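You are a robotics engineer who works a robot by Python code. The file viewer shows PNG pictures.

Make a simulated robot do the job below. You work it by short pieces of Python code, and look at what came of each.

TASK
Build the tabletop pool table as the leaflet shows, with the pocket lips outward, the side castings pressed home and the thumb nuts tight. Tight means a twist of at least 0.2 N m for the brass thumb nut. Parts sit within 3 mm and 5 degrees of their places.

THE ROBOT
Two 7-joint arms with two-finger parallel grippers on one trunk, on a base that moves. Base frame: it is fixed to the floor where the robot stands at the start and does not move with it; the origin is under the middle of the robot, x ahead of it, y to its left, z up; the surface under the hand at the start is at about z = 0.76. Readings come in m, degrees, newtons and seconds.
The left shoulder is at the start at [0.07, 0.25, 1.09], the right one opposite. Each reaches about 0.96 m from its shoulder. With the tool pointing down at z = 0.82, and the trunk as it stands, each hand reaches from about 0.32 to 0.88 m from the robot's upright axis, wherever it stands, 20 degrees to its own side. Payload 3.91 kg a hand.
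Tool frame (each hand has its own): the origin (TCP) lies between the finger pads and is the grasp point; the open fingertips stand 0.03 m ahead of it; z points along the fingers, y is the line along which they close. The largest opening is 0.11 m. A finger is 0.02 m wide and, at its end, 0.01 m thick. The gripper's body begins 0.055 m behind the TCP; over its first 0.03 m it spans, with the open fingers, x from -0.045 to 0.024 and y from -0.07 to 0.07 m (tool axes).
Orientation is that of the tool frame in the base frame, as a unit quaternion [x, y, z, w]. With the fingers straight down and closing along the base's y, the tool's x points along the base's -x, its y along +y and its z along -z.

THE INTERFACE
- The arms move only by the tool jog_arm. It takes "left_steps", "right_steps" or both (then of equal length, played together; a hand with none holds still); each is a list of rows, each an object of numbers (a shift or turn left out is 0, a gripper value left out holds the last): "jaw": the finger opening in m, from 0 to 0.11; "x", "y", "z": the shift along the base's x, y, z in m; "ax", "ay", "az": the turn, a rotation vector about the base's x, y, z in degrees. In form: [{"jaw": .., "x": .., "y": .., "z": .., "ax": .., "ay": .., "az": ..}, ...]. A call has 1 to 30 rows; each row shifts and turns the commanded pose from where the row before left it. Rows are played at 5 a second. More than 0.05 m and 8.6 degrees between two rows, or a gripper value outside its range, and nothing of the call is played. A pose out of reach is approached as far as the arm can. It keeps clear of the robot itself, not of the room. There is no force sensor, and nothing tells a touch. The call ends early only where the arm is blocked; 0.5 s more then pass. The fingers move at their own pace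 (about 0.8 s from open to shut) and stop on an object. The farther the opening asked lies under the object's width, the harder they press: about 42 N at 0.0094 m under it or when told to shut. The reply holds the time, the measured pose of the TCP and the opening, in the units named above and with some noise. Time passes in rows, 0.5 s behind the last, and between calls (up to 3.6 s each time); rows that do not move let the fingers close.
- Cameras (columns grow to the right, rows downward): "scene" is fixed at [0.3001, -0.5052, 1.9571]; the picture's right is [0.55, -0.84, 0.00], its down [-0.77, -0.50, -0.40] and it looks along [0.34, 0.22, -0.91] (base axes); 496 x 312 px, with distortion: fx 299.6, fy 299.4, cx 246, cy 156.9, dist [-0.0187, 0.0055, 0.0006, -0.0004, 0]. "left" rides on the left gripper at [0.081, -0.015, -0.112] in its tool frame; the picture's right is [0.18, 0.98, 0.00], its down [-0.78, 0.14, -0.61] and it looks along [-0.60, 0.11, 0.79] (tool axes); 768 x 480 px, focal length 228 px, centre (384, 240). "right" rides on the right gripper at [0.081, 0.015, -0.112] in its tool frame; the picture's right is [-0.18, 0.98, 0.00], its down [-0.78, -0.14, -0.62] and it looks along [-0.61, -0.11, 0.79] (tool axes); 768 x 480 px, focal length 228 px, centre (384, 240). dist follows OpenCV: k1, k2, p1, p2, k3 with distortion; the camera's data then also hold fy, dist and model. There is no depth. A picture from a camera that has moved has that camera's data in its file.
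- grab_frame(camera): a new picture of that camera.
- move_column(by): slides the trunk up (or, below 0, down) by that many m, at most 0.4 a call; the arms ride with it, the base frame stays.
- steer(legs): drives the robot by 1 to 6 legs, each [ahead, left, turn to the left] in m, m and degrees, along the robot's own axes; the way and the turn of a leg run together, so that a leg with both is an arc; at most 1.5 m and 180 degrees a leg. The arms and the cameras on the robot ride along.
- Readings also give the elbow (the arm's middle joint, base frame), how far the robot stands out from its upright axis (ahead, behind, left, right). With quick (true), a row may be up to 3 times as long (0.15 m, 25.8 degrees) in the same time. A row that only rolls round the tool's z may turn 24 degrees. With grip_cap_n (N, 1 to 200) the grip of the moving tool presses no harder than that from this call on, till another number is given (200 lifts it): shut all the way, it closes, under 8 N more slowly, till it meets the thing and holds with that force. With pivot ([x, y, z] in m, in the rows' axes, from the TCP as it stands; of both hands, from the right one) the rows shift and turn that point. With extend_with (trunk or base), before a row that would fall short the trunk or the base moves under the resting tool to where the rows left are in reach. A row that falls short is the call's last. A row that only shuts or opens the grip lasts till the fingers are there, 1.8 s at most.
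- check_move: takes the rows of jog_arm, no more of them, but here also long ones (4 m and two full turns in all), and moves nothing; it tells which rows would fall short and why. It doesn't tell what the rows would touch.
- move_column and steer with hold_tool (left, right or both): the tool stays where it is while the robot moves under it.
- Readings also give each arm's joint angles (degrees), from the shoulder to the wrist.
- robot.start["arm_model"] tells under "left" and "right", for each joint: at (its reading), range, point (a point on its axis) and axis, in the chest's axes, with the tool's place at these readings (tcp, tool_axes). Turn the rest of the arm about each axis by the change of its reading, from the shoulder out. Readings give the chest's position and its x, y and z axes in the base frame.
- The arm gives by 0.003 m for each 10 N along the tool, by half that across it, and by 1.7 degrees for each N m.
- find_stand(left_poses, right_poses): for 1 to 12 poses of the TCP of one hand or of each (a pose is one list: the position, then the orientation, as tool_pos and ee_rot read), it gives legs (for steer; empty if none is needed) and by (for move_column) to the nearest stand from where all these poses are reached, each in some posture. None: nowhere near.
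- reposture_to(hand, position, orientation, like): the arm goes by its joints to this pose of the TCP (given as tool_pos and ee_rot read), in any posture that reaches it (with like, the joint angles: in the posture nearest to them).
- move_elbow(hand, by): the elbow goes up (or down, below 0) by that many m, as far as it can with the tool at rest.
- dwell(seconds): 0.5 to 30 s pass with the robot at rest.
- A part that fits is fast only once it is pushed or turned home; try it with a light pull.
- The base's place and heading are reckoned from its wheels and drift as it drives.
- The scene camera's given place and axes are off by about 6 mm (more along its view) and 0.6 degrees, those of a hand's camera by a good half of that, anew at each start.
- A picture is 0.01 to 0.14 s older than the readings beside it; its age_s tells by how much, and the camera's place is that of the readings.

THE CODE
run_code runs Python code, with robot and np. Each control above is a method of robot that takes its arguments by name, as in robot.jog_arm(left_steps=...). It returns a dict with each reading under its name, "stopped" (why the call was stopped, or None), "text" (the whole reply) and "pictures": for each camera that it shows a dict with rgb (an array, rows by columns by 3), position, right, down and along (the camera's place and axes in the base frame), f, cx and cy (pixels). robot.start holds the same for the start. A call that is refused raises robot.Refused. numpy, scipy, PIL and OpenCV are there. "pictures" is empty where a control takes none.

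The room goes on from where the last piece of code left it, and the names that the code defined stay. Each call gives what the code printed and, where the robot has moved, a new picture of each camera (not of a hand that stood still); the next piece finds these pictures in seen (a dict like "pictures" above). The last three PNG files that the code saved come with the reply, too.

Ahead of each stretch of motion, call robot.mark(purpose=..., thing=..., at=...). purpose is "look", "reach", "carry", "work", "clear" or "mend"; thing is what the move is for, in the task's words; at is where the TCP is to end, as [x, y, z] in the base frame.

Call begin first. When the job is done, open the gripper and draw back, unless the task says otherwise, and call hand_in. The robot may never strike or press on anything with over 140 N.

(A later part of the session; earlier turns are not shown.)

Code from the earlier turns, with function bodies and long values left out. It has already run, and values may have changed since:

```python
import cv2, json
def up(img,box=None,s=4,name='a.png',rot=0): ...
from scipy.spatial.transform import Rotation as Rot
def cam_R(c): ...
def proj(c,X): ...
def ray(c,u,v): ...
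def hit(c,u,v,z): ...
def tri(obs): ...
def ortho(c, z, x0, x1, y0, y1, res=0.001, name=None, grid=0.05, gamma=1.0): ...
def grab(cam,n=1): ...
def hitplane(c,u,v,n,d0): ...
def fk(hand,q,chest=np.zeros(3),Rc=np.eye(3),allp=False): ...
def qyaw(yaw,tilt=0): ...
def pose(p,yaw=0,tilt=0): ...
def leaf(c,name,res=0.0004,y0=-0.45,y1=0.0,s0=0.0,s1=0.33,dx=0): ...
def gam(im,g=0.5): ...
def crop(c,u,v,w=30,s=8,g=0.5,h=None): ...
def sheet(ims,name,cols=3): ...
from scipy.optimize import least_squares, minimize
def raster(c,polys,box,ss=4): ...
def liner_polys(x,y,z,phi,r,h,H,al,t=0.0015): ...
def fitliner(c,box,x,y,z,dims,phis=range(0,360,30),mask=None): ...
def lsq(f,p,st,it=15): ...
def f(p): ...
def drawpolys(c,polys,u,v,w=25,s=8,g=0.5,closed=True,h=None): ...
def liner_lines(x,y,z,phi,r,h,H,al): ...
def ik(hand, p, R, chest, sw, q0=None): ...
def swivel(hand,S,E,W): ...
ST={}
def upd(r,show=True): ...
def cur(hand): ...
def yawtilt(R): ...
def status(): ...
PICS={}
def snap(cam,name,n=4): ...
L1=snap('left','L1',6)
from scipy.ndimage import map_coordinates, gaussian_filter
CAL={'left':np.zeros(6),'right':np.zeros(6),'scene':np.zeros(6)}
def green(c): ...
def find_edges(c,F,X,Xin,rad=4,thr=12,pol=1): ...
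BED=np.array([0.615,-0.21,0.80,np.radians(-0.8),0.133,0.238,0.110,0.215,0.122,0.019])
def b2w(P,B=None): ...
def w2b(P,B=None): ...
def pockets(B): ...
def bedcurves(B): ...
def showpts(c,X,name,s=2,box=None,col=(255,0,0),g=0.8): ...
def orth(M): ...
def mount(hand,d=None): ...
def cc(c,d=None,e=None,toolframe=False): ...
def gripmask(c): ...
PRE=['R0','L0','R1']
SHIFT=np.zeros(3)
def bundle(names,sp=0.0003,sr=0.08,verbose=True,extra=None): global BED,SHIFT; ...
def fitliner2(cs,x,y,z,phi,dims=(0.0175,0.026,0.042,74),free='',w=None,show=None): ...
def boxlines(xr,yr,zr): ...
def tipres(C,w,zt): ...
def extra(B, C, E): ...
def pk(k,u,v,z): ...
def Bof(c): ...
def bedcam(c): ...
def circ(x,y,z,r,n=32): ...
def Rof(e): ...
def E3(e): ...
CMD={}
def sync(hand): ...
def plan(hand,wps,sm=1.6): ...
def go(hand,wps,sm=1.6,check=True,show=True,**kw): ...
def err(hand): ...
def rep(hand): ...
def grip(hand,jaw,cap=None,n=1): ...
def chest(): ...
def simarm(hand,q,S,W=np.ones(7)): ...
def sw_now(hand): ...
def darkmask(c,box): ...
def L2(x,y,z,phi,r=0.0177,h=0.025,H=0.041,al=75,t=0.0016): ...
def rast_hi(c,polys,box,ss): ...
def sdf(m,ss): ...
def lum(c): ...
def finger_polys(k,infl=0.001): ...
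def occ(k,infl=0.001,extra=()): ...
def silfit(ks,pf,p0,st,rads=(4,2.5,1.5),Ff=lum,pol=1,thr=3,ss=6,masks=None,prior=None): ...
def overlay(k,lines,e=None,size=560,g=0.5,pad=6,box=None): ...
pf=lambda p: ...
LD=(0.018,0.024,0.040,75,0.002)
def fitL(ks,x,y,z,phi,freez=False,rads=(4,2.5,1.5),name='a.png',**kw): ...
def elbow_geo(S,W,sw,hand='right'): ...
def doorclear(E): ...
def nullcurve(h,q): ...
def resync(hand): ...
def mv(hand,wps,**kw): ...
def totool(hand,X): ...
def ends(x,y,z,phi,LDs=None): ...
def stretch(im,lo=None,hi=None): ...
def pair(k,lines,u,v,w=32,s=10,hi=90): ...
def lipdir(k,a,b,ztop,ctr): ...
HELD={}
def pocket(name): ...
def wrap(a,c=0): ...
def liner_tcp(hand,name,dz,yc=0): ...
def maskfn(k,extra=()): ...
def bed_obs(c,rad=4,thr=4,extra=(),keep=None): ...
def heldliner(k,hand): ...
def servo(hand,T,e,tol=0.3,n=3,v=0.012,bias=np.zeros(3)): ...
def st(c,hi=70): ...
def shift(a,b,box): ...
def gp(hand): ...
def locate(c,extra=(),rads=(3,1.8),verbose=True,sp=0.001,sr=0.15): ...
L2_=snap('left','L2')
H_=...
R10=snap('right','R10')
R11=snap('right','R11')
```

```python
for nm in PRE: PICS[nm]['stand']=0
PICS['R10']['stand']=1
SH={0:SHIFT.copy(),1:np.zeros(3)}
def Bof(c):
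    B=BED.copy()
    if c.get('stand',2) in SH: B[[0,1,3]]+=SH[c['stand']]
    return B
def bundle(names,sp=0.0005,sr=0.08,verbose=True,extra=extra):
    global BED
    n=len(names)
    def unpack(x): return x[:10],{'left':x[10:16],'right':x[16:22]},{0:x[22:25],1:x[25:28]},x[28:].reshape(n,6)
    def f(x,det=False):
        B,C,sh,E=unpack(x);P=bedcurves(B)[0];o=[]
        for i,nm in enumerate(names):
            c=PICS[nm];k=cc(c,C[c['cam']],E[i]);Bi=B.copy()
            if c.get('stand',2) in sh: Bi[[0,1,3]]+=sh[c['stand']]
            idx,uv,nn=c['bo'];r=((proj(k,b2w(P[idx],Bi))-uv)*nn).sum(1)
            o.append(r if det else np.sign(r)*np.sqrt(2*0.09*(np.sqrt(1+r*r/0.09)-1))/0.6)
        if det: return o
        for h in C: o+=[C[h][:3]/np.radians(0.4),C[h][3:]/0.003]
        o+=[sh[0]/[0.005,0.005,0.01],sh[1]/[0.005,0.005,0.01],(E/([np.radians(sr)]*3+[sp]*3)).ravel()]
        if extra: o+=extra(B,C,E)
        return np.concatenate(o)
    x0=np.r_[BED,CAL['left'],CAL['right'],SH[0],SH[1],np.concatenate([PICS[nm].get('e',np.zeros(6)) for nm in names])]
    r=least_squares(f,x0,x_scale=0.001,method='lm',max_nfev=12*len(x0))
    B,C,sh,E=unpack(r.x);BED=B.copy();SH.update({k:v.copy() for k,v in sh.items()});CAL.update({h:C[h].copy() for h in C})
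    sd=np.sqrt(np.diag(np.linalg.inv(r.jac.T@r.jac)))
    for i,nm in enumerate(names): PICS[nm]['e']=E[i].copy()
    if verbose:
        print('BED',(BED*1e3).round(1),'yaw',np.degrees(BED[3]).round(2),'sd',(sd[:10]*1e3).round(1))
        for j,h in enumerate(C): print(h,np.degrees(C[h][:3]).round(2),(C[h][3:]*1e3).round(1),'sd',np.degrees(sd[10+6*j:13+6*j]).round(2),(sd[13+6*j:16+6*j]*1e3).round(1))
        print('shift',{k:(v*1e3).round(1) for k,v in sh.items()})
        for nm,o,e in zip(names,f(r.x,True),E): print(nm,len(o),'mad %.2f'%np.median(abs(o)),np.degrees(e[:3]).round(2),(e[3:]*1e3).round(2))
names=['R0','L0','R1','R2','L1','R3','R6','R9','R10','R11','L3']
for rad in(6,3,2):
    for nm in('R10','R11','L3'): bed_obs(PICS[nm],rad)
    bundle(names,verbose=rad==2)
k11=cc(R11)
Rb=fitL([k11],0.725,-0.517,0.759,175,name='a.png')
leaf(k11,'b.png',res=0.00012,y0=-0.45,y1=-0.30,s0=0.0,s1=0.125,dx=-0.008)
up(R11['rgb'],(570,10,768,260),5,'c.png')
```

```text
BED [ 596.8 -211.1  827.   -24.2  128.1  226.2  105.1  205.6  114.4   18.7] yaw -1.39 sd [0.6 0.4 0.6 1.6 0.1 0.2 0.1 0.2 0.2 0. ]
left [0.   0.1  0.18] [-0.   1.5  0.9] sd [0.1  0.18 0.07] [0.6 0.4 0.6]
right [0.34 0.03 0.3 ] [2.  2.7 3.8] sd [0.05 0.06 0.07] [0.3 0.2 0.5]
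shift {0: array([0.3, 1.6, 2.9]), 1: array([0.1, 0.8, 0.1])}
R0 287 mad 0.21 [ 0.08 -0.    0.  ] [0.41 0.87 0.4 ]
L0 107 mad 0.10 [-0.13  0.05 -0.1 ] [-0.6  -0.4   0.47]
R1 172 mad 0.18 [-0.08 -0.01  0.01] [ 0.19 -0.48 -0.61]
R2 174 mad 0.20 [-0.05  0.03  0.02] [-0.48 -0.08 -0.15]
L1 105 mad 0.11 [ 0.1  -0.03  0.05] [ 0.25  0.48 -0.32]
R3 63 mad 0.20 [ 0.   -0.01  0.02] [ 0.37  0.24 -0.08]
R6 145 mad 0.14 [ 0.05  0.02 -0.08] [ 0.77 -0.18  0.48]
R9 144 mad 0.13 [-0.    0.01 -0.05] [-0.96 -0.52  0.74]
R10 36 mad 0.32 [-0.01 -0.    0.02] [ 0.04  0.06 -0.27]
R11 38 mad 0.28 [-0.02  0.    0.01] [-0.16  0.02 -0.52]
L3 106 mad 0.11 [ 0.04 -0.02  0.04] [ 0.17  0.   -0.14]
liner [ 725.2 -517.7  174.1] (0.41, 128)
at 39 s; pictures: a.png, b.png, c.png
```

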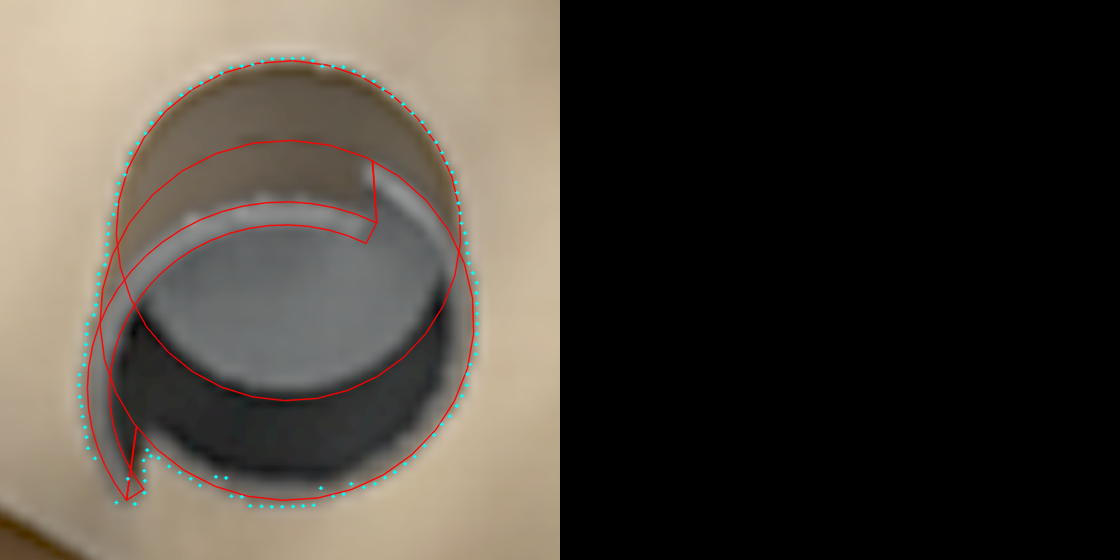

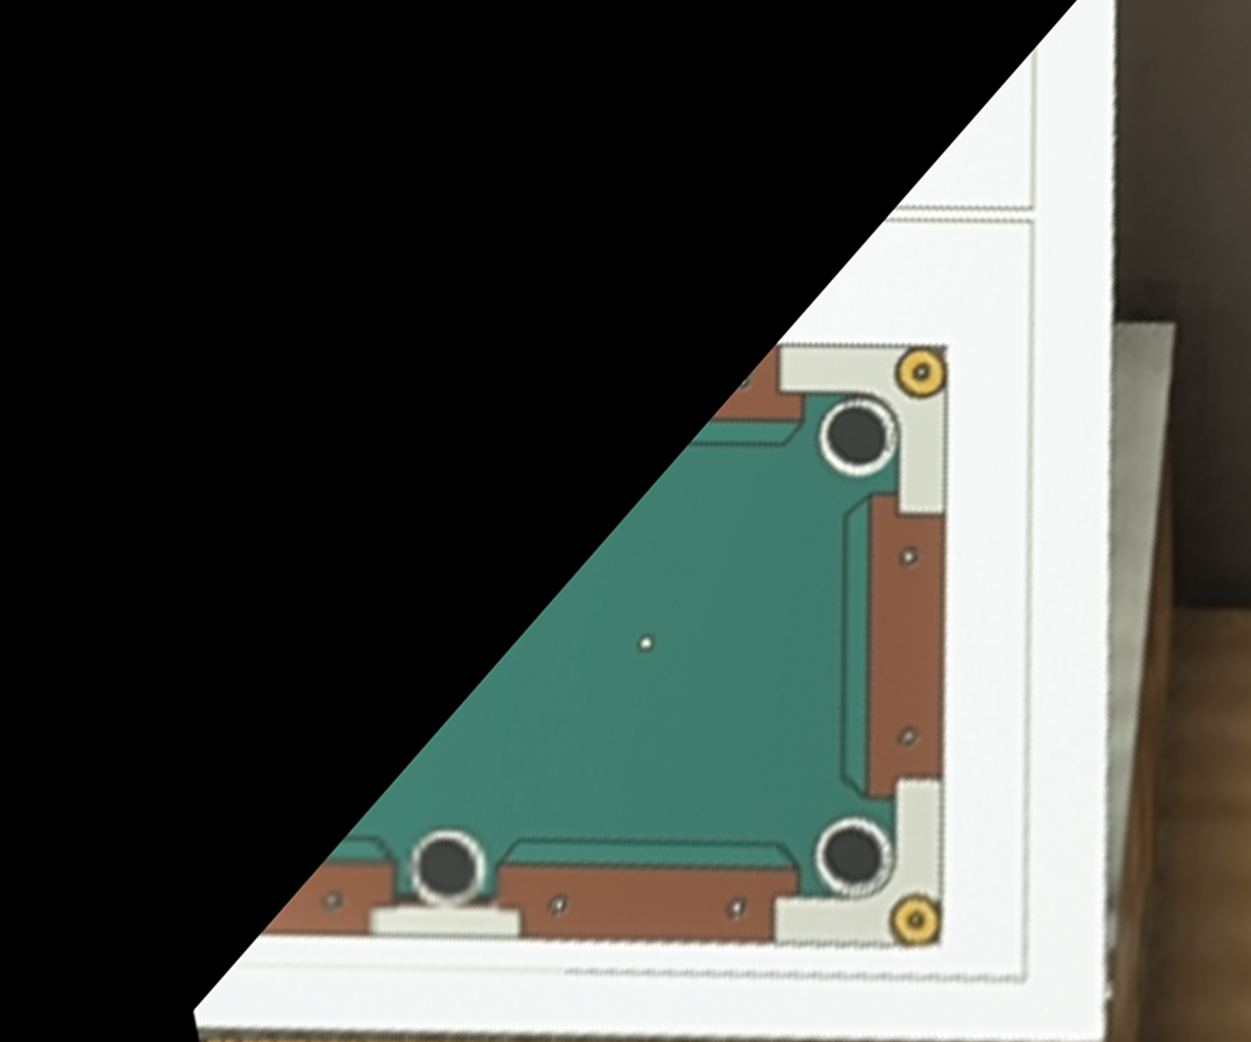

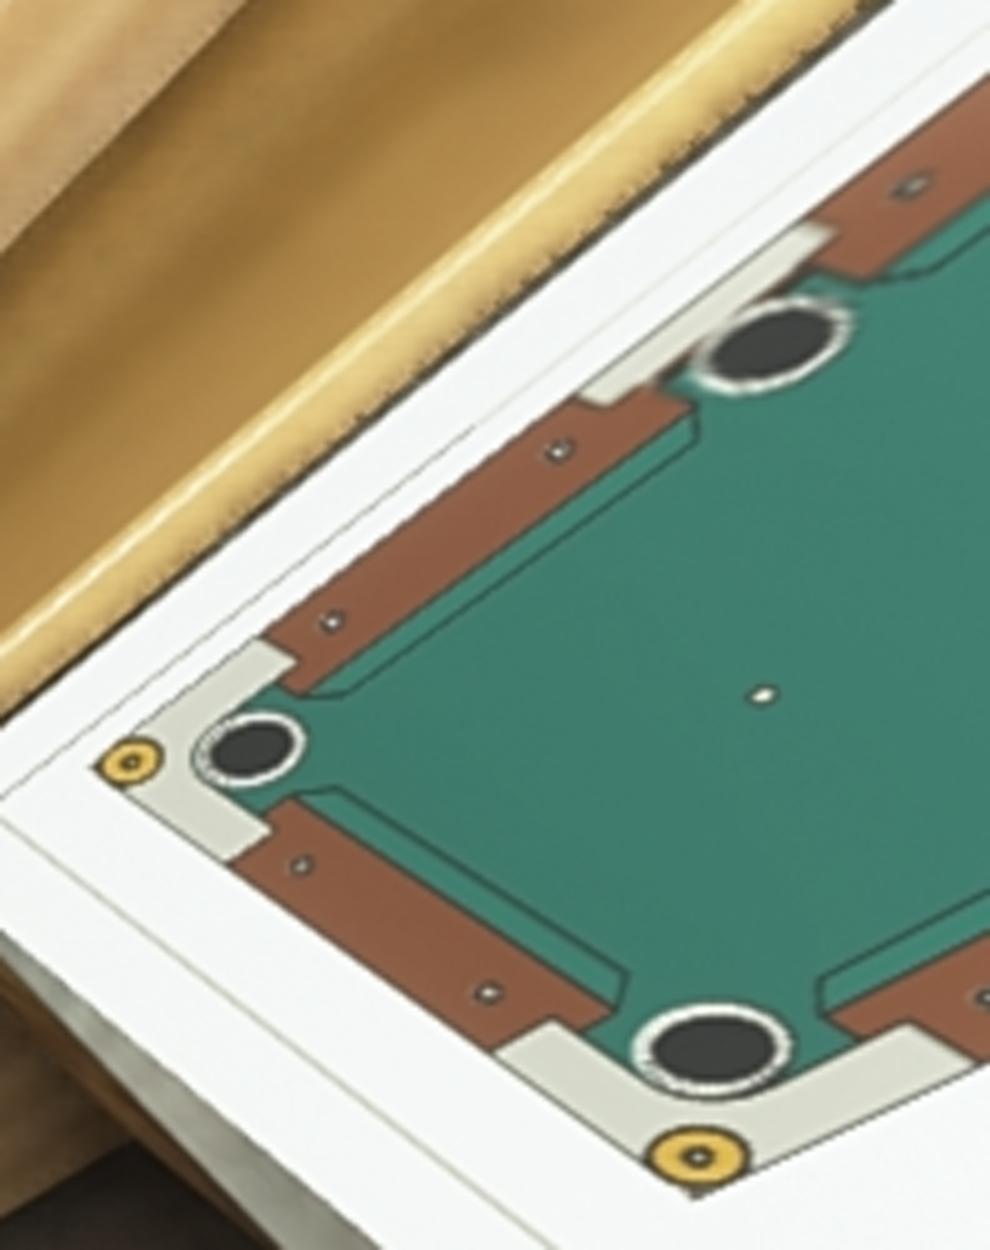

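```python
def pickL(hand,L,e,nm,zt=0.017,cap=18):
    e=E3(e);R=Rof(e);zax=R.apply([0,0,1])
    tipc=np.array([L[0],L[1],L[2]+zt]);T=tipc-0.03*zax+R.apply([0,0,0])
    # centre the pads on the rim when tilted
    T[:2]+=(zax[:2]/-zax[2])*0.006
    mv(hand,[dict(p=T,e=e,v=0.022)])
    grip(hand,0.0,cap=cap)
    c=snap(hand,nm,8);k=cc(c);p,R=k['tp'];h=R.inv().apply(L[:3]-p);print('in hand (before closing)',(h*1e3).round(1));h[1]=0
    X=p+R.apply(h);yt=yawtilt(R)
    HELD[hand]=dict(p=h,phi=L[3]-yt[0],tr=yt[1:])
    sheet(pair(k,L2(*X,L[3],*LD),*proj(k,X+[0,0,0.022]),w=36,s=9,hi=90),'a.png',2);return k,X
LD=(0.018,0.024,0.040,76,0.002)
Rb[3]=175
k12,X=pickL('right',Rb,-45,'R12')
```

```text
right [ 0.725  -0.5157  0.8043] [-45.03  -0.06  -0.15] gap 0.0515 | meas-cmd mm [-0.2  2.  -1.7] deg [-0.06  0.15 -0.03] | elb [0.3878, -0.5606, 1.1464] q [29.2, 76.2, -52.7, 85.3, 78.9, -66.7, 56.5] t 40.6
right [ 0.724  -0.5164  0.805 ] [-45.03  -0.06  -0.15] gap 0.0355 | meas-cmd mm [-1.2  1.3 -1. ] deg [-0.06  0.15 -0.03] | elb [0.3878, -0.5606, 1.1464] q [29.2, 76.3, -52.7, 85.4, 78.8, -66.9, 56.6] t 41.7
in hand (before closing) [-1.8  0.1 46. ]
at 42 s; pictures: scene, right, a.png
```

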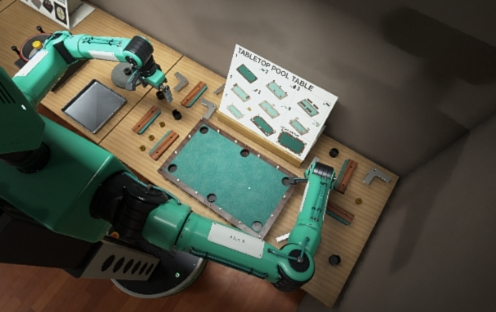

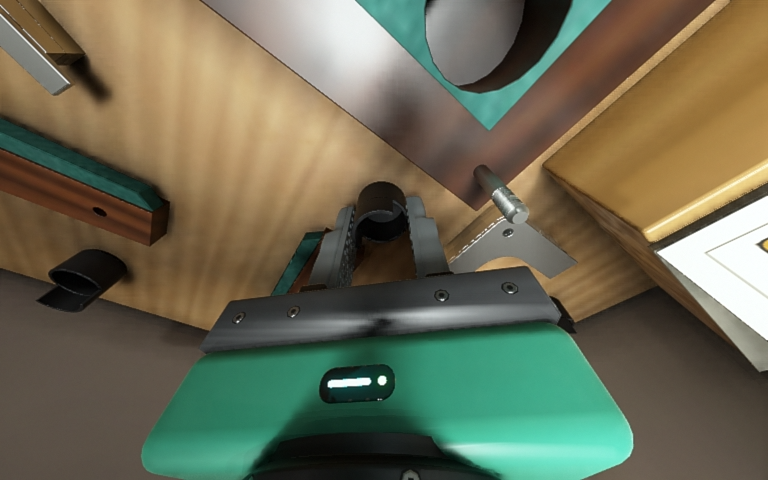

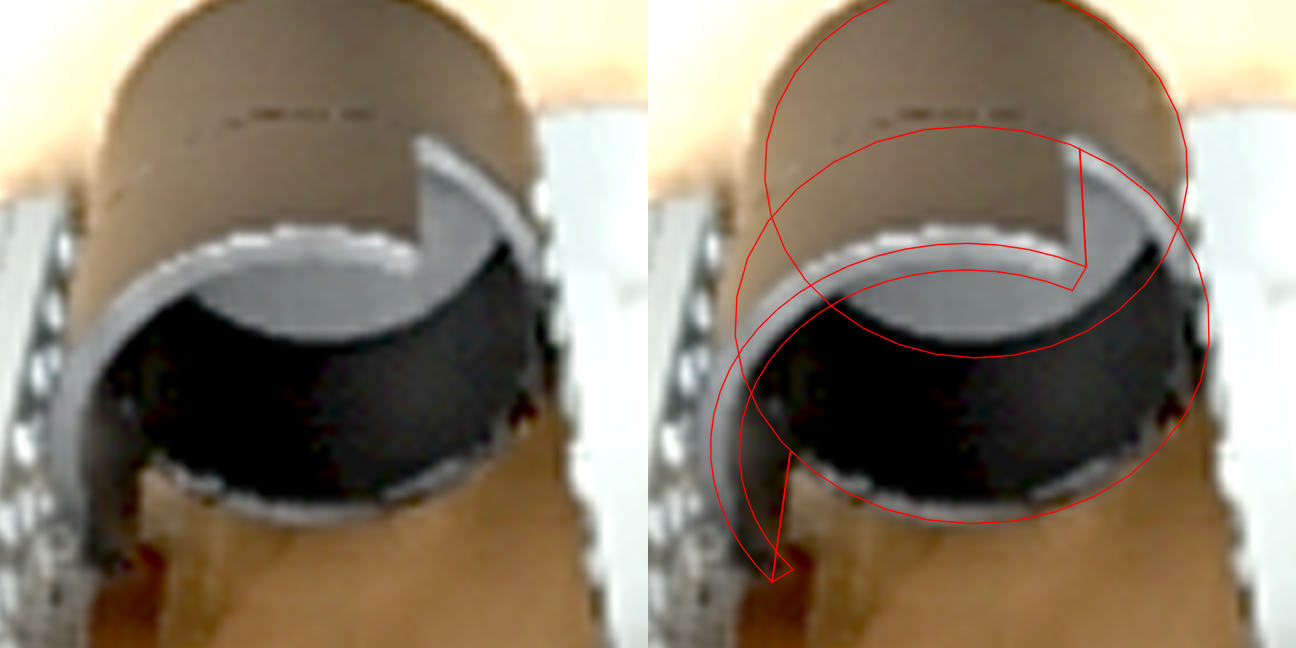

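```python
def curvefit(ks,cf,p0,st,rads=(4,2,1.2),thr=2.5,masks=None,prior=None,sig=0.4):
    """cf(p,k)-> list of (pts Nx3, side Nx3 (direction to bright side) or None, F name)"""
    p=np.array(p0,float);Fs=[{'l':lum(k),'g':green(k),'r':k['rgb'][...,0].astype(float)-k['rgb'][...,2]} for k in ks]
    for rad in rads:
        O=[]
        for j,k in enumerate(ks):
            M=occ(k) if masks is None else masks[j]
            for i,(X,sd,fn) in enumerate(cf(p,k)):
                Tn=np.gradient(X,axis=0);Tn/=np.linalg.norm(Tn,axis=1)[:,None]
                ins=X+np.asarray(sd if sd is not None else np.cross(Tn,X-k['position']))*1e-3
                uv,n,ok,b=find_edges(k,Fs[j][fn],(X,X+Tn*1e-4),ins,rad,thr,1 if sd is not None else 0)
                ok&=map_coordinates(M,[uv[:,1],uv[:,0]],order=0,mode='nearest')==0
                O.append((j,i,ok,uv[ok],n[ok]))
        def f(p,raw=False):
            C=[cf(p,k) for k in ks];r=np.concatenate([((proj(ks[j],C[j][i][0][ok])-uv)*n).sum(1) for j,i,ok,uv,n in O])
            if raw: return r
            r=np.sign(r)*np.sqrt(2*0.09*(np.sqrt(1+r*r/0.09)-1))/sig
            return r if prior is None else np.r_[r,prior(p)]
        p,e=lsq(f,p,st,12)
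    r=f(p,True);return p,(round(float(np.median(abs(r))),2),len(r)),[np.concatenate([o[3] for o in O if o[0]==j]) for j in range(len(ks))]
def toolcam(c): return cc(c,toolframe=True)
def Hframe(hand,h=None,phi=None):
    """upright frame of the held part in tool axes"""
    H=HELD[hand];return Rof(E3([0]+list(H['tr']))).inv()
def heldfitL(hand,c,freephi=False):
    k=toolcam(c);H=HELD[hand];Ri=Hframe(hand);r,h,HH,al,t=LD
    def arc(o,a0,a1,rr,z,n=24):
        a=np.radians(np.linspace(a0,a1,n));U=np.stack([np.cos(a),np.sin(a),0*a],1);return Ri.apply(U*rr+[0,0,z])+o,Ri.apply(U)
    def org(p): return H['p']+Ri.apply([p[0]/1e3,p[1]/1e3,0])
    ph=wrap(H['phi'],180)
    def cf(p,k):
        o=org(p);out=[]
        X,U=arc(o,115,245,r,0,40);out.append((X,U,'l'))
        a0,a1=max(ph-al+6,110),min(ph+al-6,250)
        if a1>a0+10:
            X,U=arc(o,a0,a1,r,HH);out.append((X,-U,'l'))
        for a0,a1 in((110,min(ph-al-6,250)),(max(ph+al+6,110),250)):
            if a1>a0+10: X,U=arc(o,a0,a1,r,h);out.append((X,-U,'l'))
        return out
    p,e,E=curvefit([k],cf,[0,0],0.2,rads=(3,1.5),thr=1.5)
    H['p']=org(p);print('in hand',(H['p']*1e3).round(2),e)
    return k,E[0]
def showheldL(hand,c,E=None,name='a.png'):
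    k=toolcam(c);H=HELD[hand];Ri=Hframe(hand)
    ln=[Ri.apply(l)+H['p'] for l in L2(0,0,0,H['phi'],*LD)];uv=proj(k,H['p']+Ri.apply([0,0,0.024]))
    ims=pair(k,ln,*uv,w=38,s=8.5,hi=90)
    if E is not None:
        for q in (E-(uv-38))*8.5: cv2.circle(ims[1],tuple(int(a) for a in np.round(q*16)),20,(0,255,255),-1,cv2.LINE_AA,4)
    sheet(ims,name,2)
k,E=heldfitL('right',PICS['R12']);showheldL('right',PICS['R12'],E)
k,E=heldfitL('right',PICS['R12'])
```

```text
in hand [-0.54 -0.69 46.  ] (0.13, 79)
in hand [-0.54 -0.69 46.  ] (0.14, 79)
at 42 s; pictures: a.png
```

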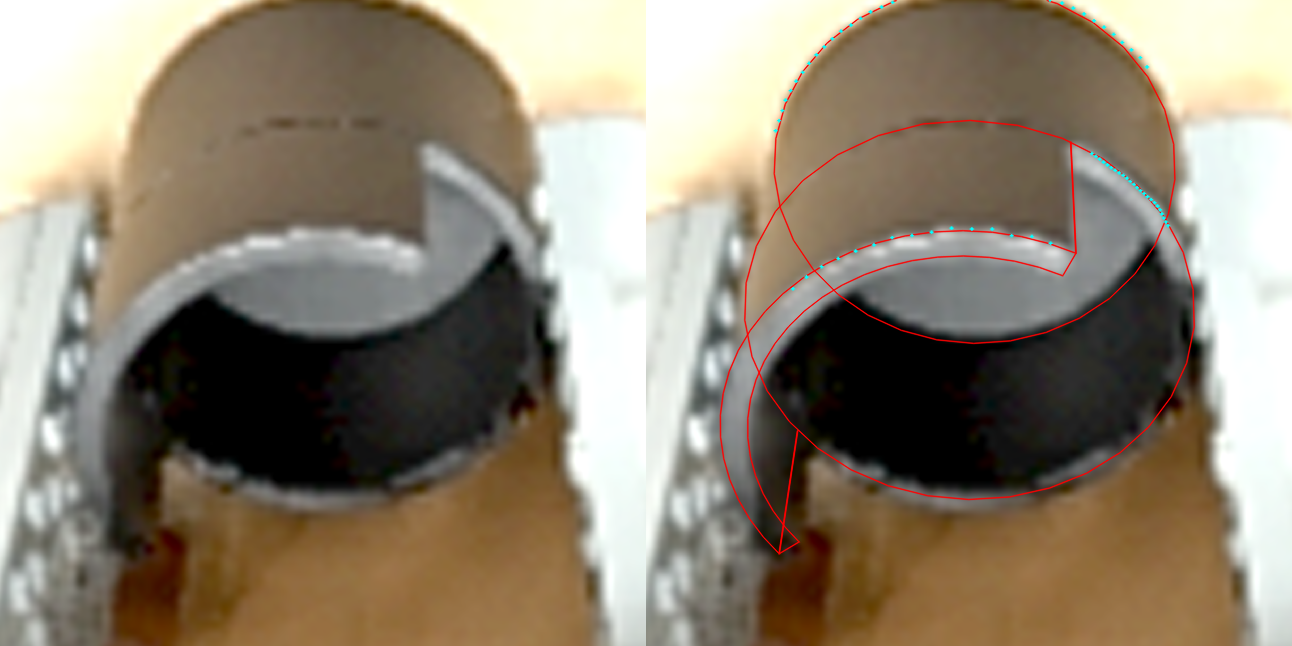

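```python
def heldfitL(hand,c,free=False):
    k=toolcam(c);H=HELD[hand];Ri=Hframe(hand);r0,h,HH,al,t=LD
    def arc(o,a0,a1,rr,z,n=24):
        a=np.radians(np.linspace(a0,a1,n));U=np.stack([np.cos(a),np.sin(a),0*a],1);return Ri.apply(U*rr+[0,0,z])+o,Ri.apply(U)
    def org(p): return H['p']+Ri.apply([p[0]/1e3,p[1]/1e3,0])
    ph=H['phi'];onlip=lambda a:abs(wrap(a-ph))<al
    def cf(p,k):
        o=org(p);out=[];r=p[2]/1e3
        X,U=arc(o,115,245,r,0,40);out.append((X,U,'r'))
        for a0 in list(range(115,240,10))+list(range(-45,40,10)):
            if onlip(a0-5)!=onlip(a0+15): continue
            if a0<100 and not onlip(a0) and onlip(180-a0) and 0: continue
            X,U=arc(o,a0,a0+10,r,HH if onlip(a0) else h,4);out.append((X,-U,'l') if a0>100 else (X,U,'r'))
        return out
    p,e,E=curvefit([k],cf,[0,0,r0*1e3],0.2,rads=(3,1.5),thr=1.2)
    H['p']=org(p);print('in hand',(H['p']*1e3).round(2),'r',p[2].round(2),e)
    return k,E[0]
k,E=heldfitL('right',PICS['R12']);LD=(0.0183,0.024,0.040,76,0.002);HELD['right']['phi']+=1;showheldL('right',PICS['R12'],E)
T,e=liner_tcp('right','fr',0.010,90);print(T,e)
robot.mark(purpose='carry',thing='pocket liner',at=list(T-[0,0,0.025]))
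mv('right',[dict(d=[-0.003,-0.003,0.06],v=0.03),dict(p=[0.70,-0.52,0.925],e=-30),dict(p=[T[0]-0.01,T[1]-0.03,0.93],e=70),dict(p=T+[0,0,0.03],e=e),dict(p=T,e=e,v=0.012)])
R13=snap('right','R13');k13=locate(R13,[heldliner(cc(R13),'right')])
def offL(hand,k,name):
    p,R=k['tp'];P,ps=pocket(name);d=p+R.apply(HELD[hand]['p'])-P;print('liner-pocket',(d*1e3).round(2),'lip',wrap(yawtilt(R)[0]+HELD[hand]['phi']-ps).round(1))
    H=HELD[hand];hl=R.apply(Hframe(hand).apply(circ(0,0,0,LD[0]))+H['p'])+p;uv=proj(k,P+[0,0,0.01])
    sheet(pair(k,[hl,circ(*P,BED[9])],*uv,w=50,s=6.4,hi=110),'b.png',2);return d
d=offL('right',k13,'fr')
```

```text
in hand [-1.2  -0.69 46.  ] r 18.58 (0.12, 106)
[ 0.69611351 -0.42037145  0.88300167] [92.58174913 -0.06       -0.15      ]
right [ 0.6961 -0.4227  0.8844] [92.51  0.08 -0.08] gap 0.0354 | meas-cmd mm [-0.  -2.3  1.4] deg [ 0.14  0.07 -0.07] | elb [0.3731, -0.5766, 1.1844] q [32.6, 81.9, -51.8, 106.6, 77.5, -73.8, -63.9] t 46.9
locate 88 [ 0.03  0.02 -0.03] [ 0.82 -1.98 -0.45] mad 0.11
liner-pocket [ 0.73 -4.17 10.95] lip -0.1
at 47 s; pictures: scene, right, a.png, b.png
```

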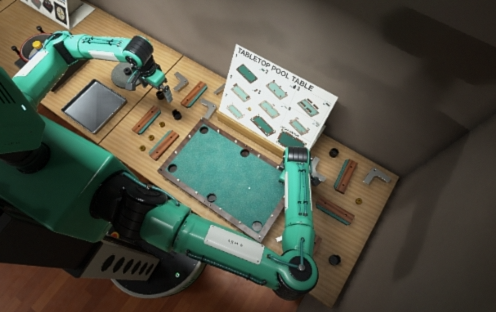

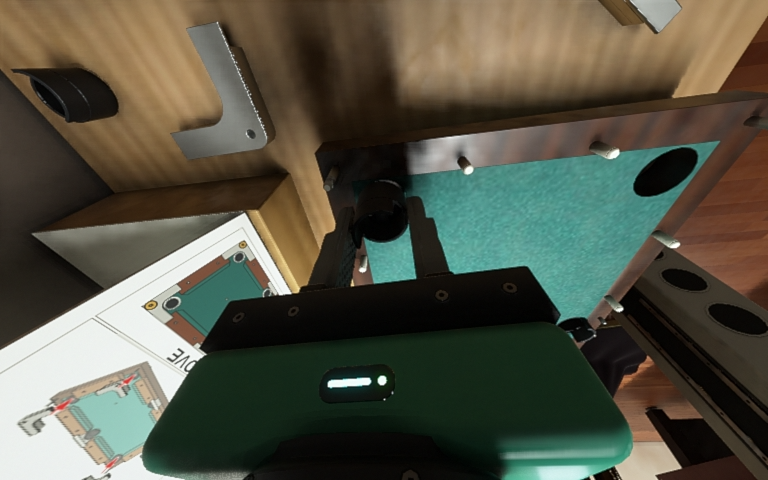

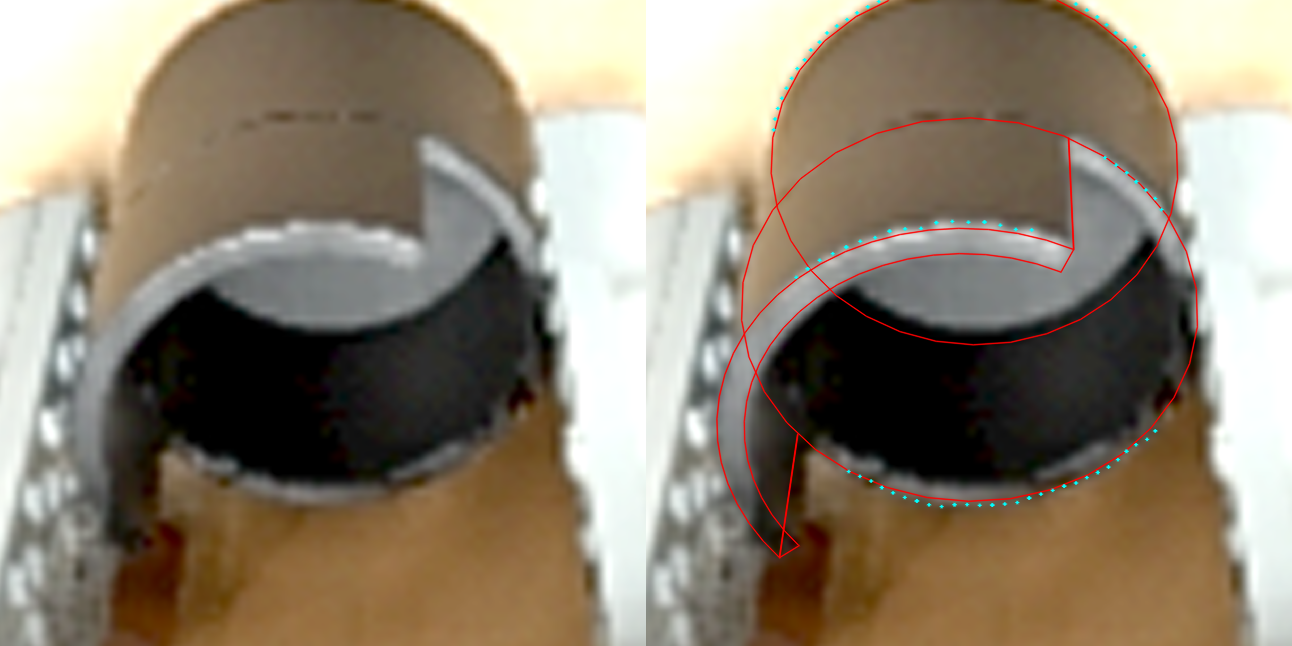

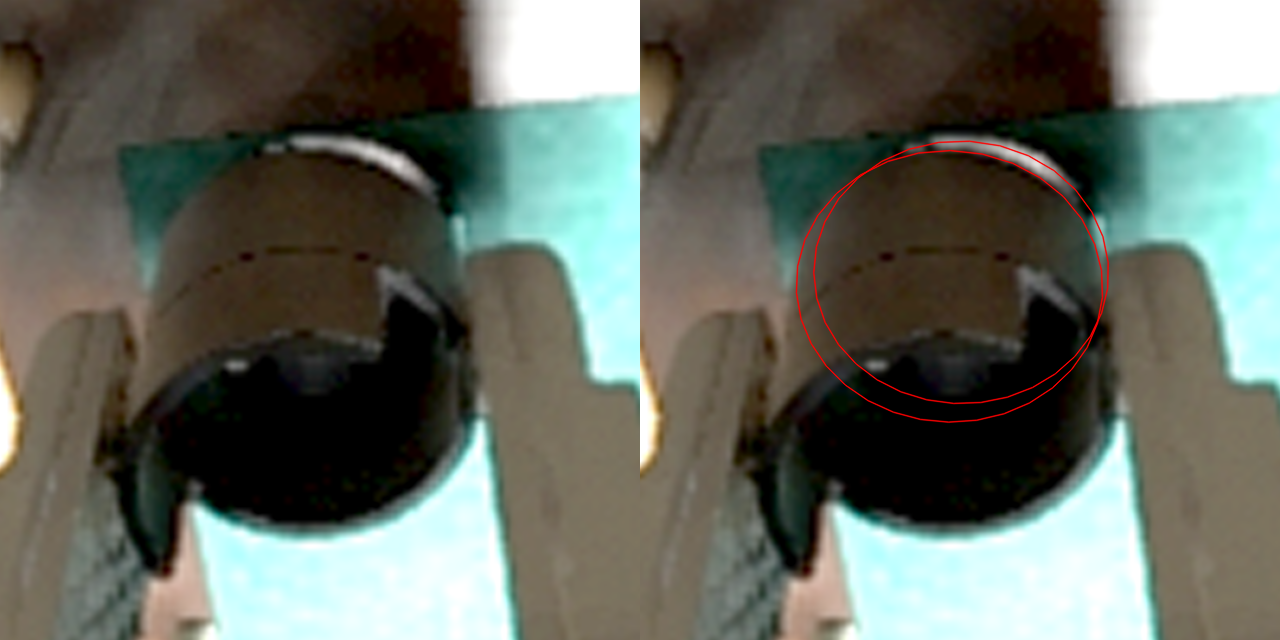

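```python
LD=(0.0185,0.024,0.040,76,0.002)
CNT={'left':3,'right':13}
def shot(hand,n=4):
    CNT[hand]+=1;return snap(hand,hand[0].upper()+str(CNT[hand]),n)
def step(hand,d,v=0.008,de=None,**kw):
    w=dict(d=d,v=v)
    resync(hand)
    if de is not None: w['e']=CMD[hand][3:6]+de
    return go(hand,[w],sm=1.0,check=False,**kw)
def lookL(hand,name):
    c=shot(hand);k=locate(c,[heldliner(cc(c),hand)]);return offL(hand,k,name)
step('right',[-d[0],-d[1],0.0025-d[2]])
d=lookL('right','fr')
```

```text
right [ 0.6942 -0.4164  0.8759] [92.43  0.08 -0.08] gap 0.0354 | meas-cmd mm [-1.2  2.1 -0.1] deg [-0.   -0.   -0.08] | elb [0.3754, -0.5704, 1.179] q [31.9, 81.3, -52.1, 106.8, 76.6, -73.2, -62.9] t 47.8
locate 89 [0.04 0.01 0.01] [ 0.48 -2.69 -0.59] mad 0.15
liner-pocket [-1.49  1.42  2.32] lip -0.1
at 48 s; pictures: scene, right, b.png
```

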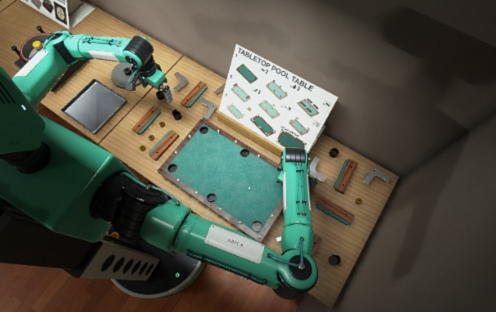

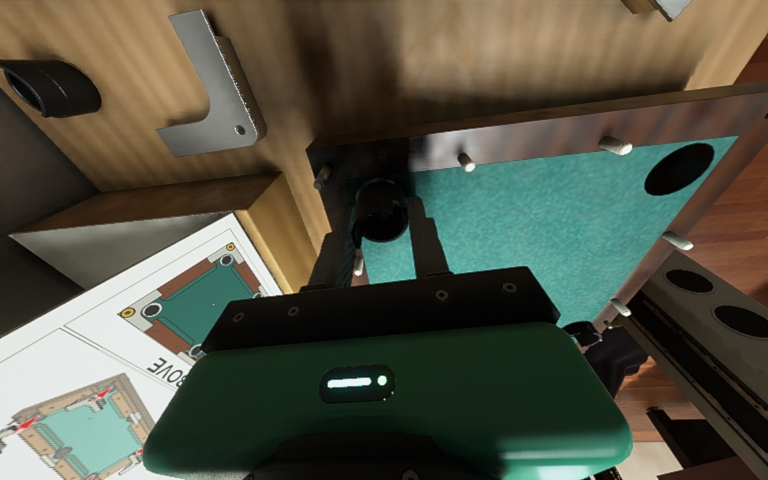

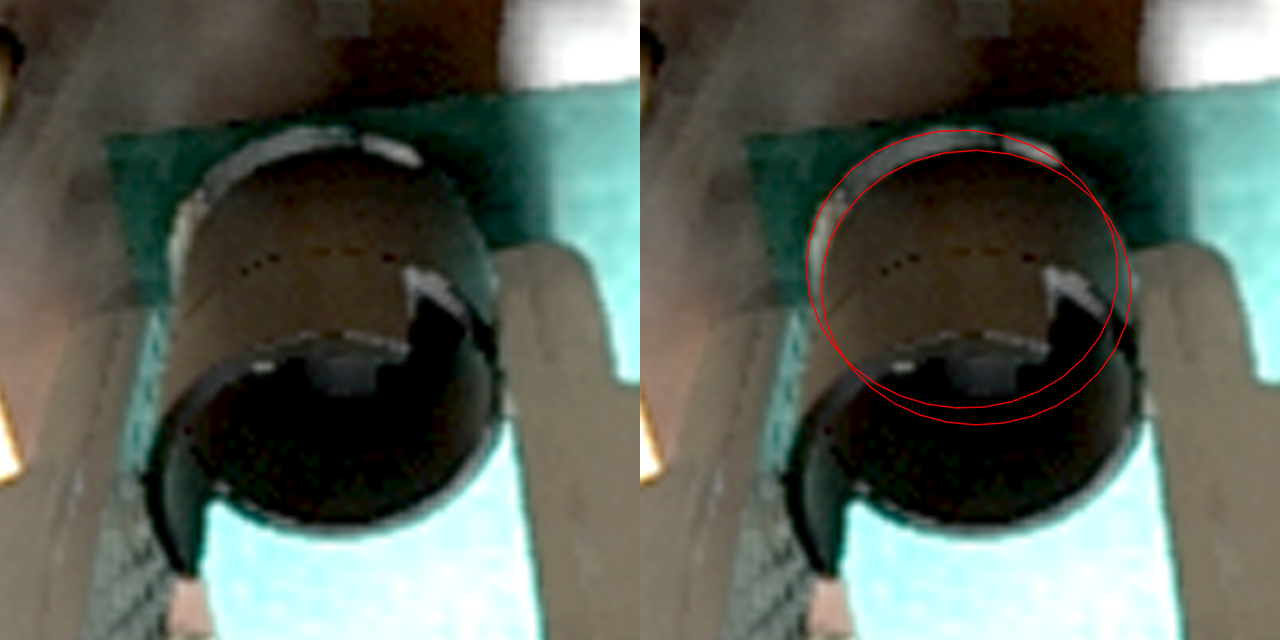

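```python
Rch=Rot.from_euler('z',4.9,degrees=True).as_matrix()
for nm in['R10','R11','R12','R13','R14']:
    c=PICS[nm];t,T=fk('right',c['q'],np.array([0.204,0.058,1.2375]),Rch);p,R=c['tool'];print(nm,'fk-read',((t-p)*1e3).round(1),'vis-read',(c.get('e',np.zeros(6))[3:]*1e3).round(1))
print(ST['chest position'],ST['chest axes'])
step('right',[-d[0],-d[1],-0.0006])
d=lookL('right','fr')
c=PICS['R15'];t,T=fk('right',c['q'],np.array([0.204,0.058,1.2375]),Rch);print(((t-c['tool'][0])*1e3).round(1),ST['chest position'],ST['chest axes'])
```

```text
R10 fk-read [ 68.3 160.6   6.1] vis-read [ 0.   0.1 -0.3]
R11 fk-read [-1.3  3.   5.1] vis-read [-0.2  0.  -0.5]
R12 fk-read [0.5 2.9 5.6] vis-read [0. 0. 0.]
R13 fk-read [-0.4  3.4  6. ] vis-read [ 0.8 -2.  -0.5]
R14 fk-read [-0.7  1.9  5.8] vis-read [ 0.5 -2.7 -0.6]
[0.2042, 0.0584, 1.2359] [[0.9966, 0.0825, -0.0032], [-0.0825, 0.9966, 0.0015], [0.0033, -0.0012, 1.0]]
right [ 0.6969 -0.418   0.8737] [92.43  0.08  0.08] gap 0.0354 | meas-cmd mm [ 1.2 -0.2 -1.6] deg [-0.    0.16  0.  ] | elb [0.3738, -0.5732, 1.1776] q [31.9, 81.0, -52.2, 106.4, 76.5, -73.1, -63.2] t 48.5
locate 91 [ 0.01 -0.01  0.06] [-0.17 -2.11 -0.49] mad 0.15
liner-pocket [0.43 0.37 0.2 ] lip -0.1
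[-2.1  3.3  5.7] [0.2043, 0.0584, 1.2359] [[0.9966, 0.0825, -0.0033], [-0.0825, 0.9966, 0.0016], [0.0034, -0.0013, 1.0]]
at 49 s; pictures: scene, b.png
```

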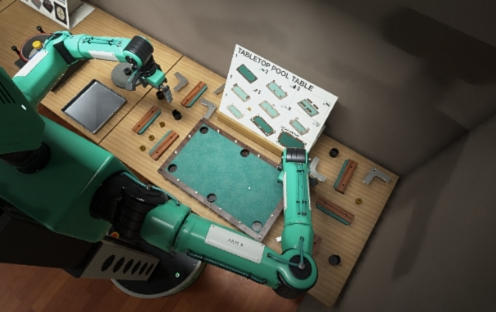

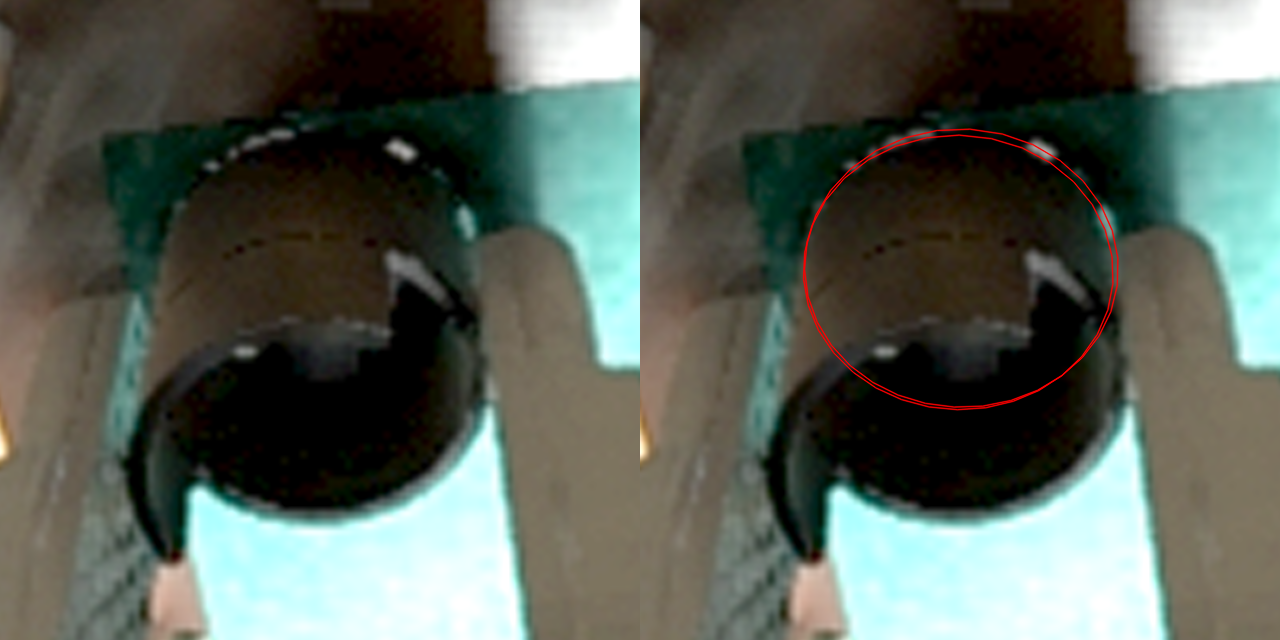

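```python
def heldshift(a,b,box=(355,195,410,240)):
    A=cv2.cvtColor(a['rgb'][box[1]:box[3],box[0]:box[2]],cv2.COLOR_RGB2GRAY).astype(np.float32);B=cv2.cvtColor(b['rgb'][box[1]:box[3],box[0]:box[2]],cv2.COLOR_RGB2GRAY).astype(np.float32)
    try:
        cc_,W=cv2.findTransformECC(A,B,np.eye(2,3,dtype=np.float32),cv2.MOTION_TRANSLATION,(3,100,1e-6),None,1);return W[:,2].round(2),round(cc_,3)
    except Exception as ex: return None
def last(hand): return PICS[hand[0].upper()+str(CNT[hand])]
def insertL(hand,name,d,clear=0.002):
    a=last(hand);tipz=HELD[hand]['p'][2]-0.03 if abs(HELD[hand]['tr'][0])<2 else HELD[hand]['tip']
    resync(hand);go(hand,[dict(d=[-0.7*d[0],-0.7*d[1],-d[2]-0.003],v=0.005),dict(d=[0,0,-(tipz-clear-0.003)],v=0.007)],sm=1.0,check=False)
    d=lookL(hand,name);print('shift in hand',heldshift(a,last(hand)));return d
def releaseL(hand,name,up=0.05):
    robot.mark(purpose='clear',thing='pocket liner',at=list(cur(hand)[0]+[0,0,up]))
    go(hand,[dict(jaw=0.05,n=2),dict(n=1),dict(d=[0,0,up],v=0.028)],sm=1.0)
    c=shot(hand,6);k=locate(c);P,ps=pocket(name)
    sheet(pair(k,L2(P[0],P[1],P[2]-0.024,ps,*LD)[1:],*proj(k,P+[0,0,0.005]),w=36,s=9,hi=90),'a.png',2)
d=insertL('right','fr',d)
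if d[2]<-0.011: releaseL('right','fr')
```

```text
right [ 0.696  -0.416   0.8593] [92.43  0.24 -0.09] gap 0.0354 | meas-cmd mm [-0.6  2.3 -0.2] deg [ 0.17 -0.16  0.  ] | elb [0.3772, -0.568, 1.1726] q [31.1, 80.1, -52.7, 105.4, 75.5, -71.8, -63.3] t 49.6
locate 66 [-0.06  0.02  0.19] [ 0.07 -3.09 -0.28] mad 0.13
liner-pocket [ -0.12   1.47 -13.98] lip 0.0
shift in hand (array([-0.08, -0.07], dtype=float32), 0.985)
right [ 0.6957 -0.4177  0.9088] [92.43  0.16 -0.  ] gap 0.0497 | meas-cmd mm [-0.9  0.6 -0.7] deg [ 0.09 -0.08  0.  ] | elb [0.3726, -0.5749, 1.1901] q [33.7, 83.0, -50.0, 108.4, 79.1, -76.5, -63.3] t 51.3
locate 123 [0.01 0.05 0.01] [ 1.58 -3.09  0.18] mad 0.12
at 51 s; pictures: scene, right, b.png, a.png
```

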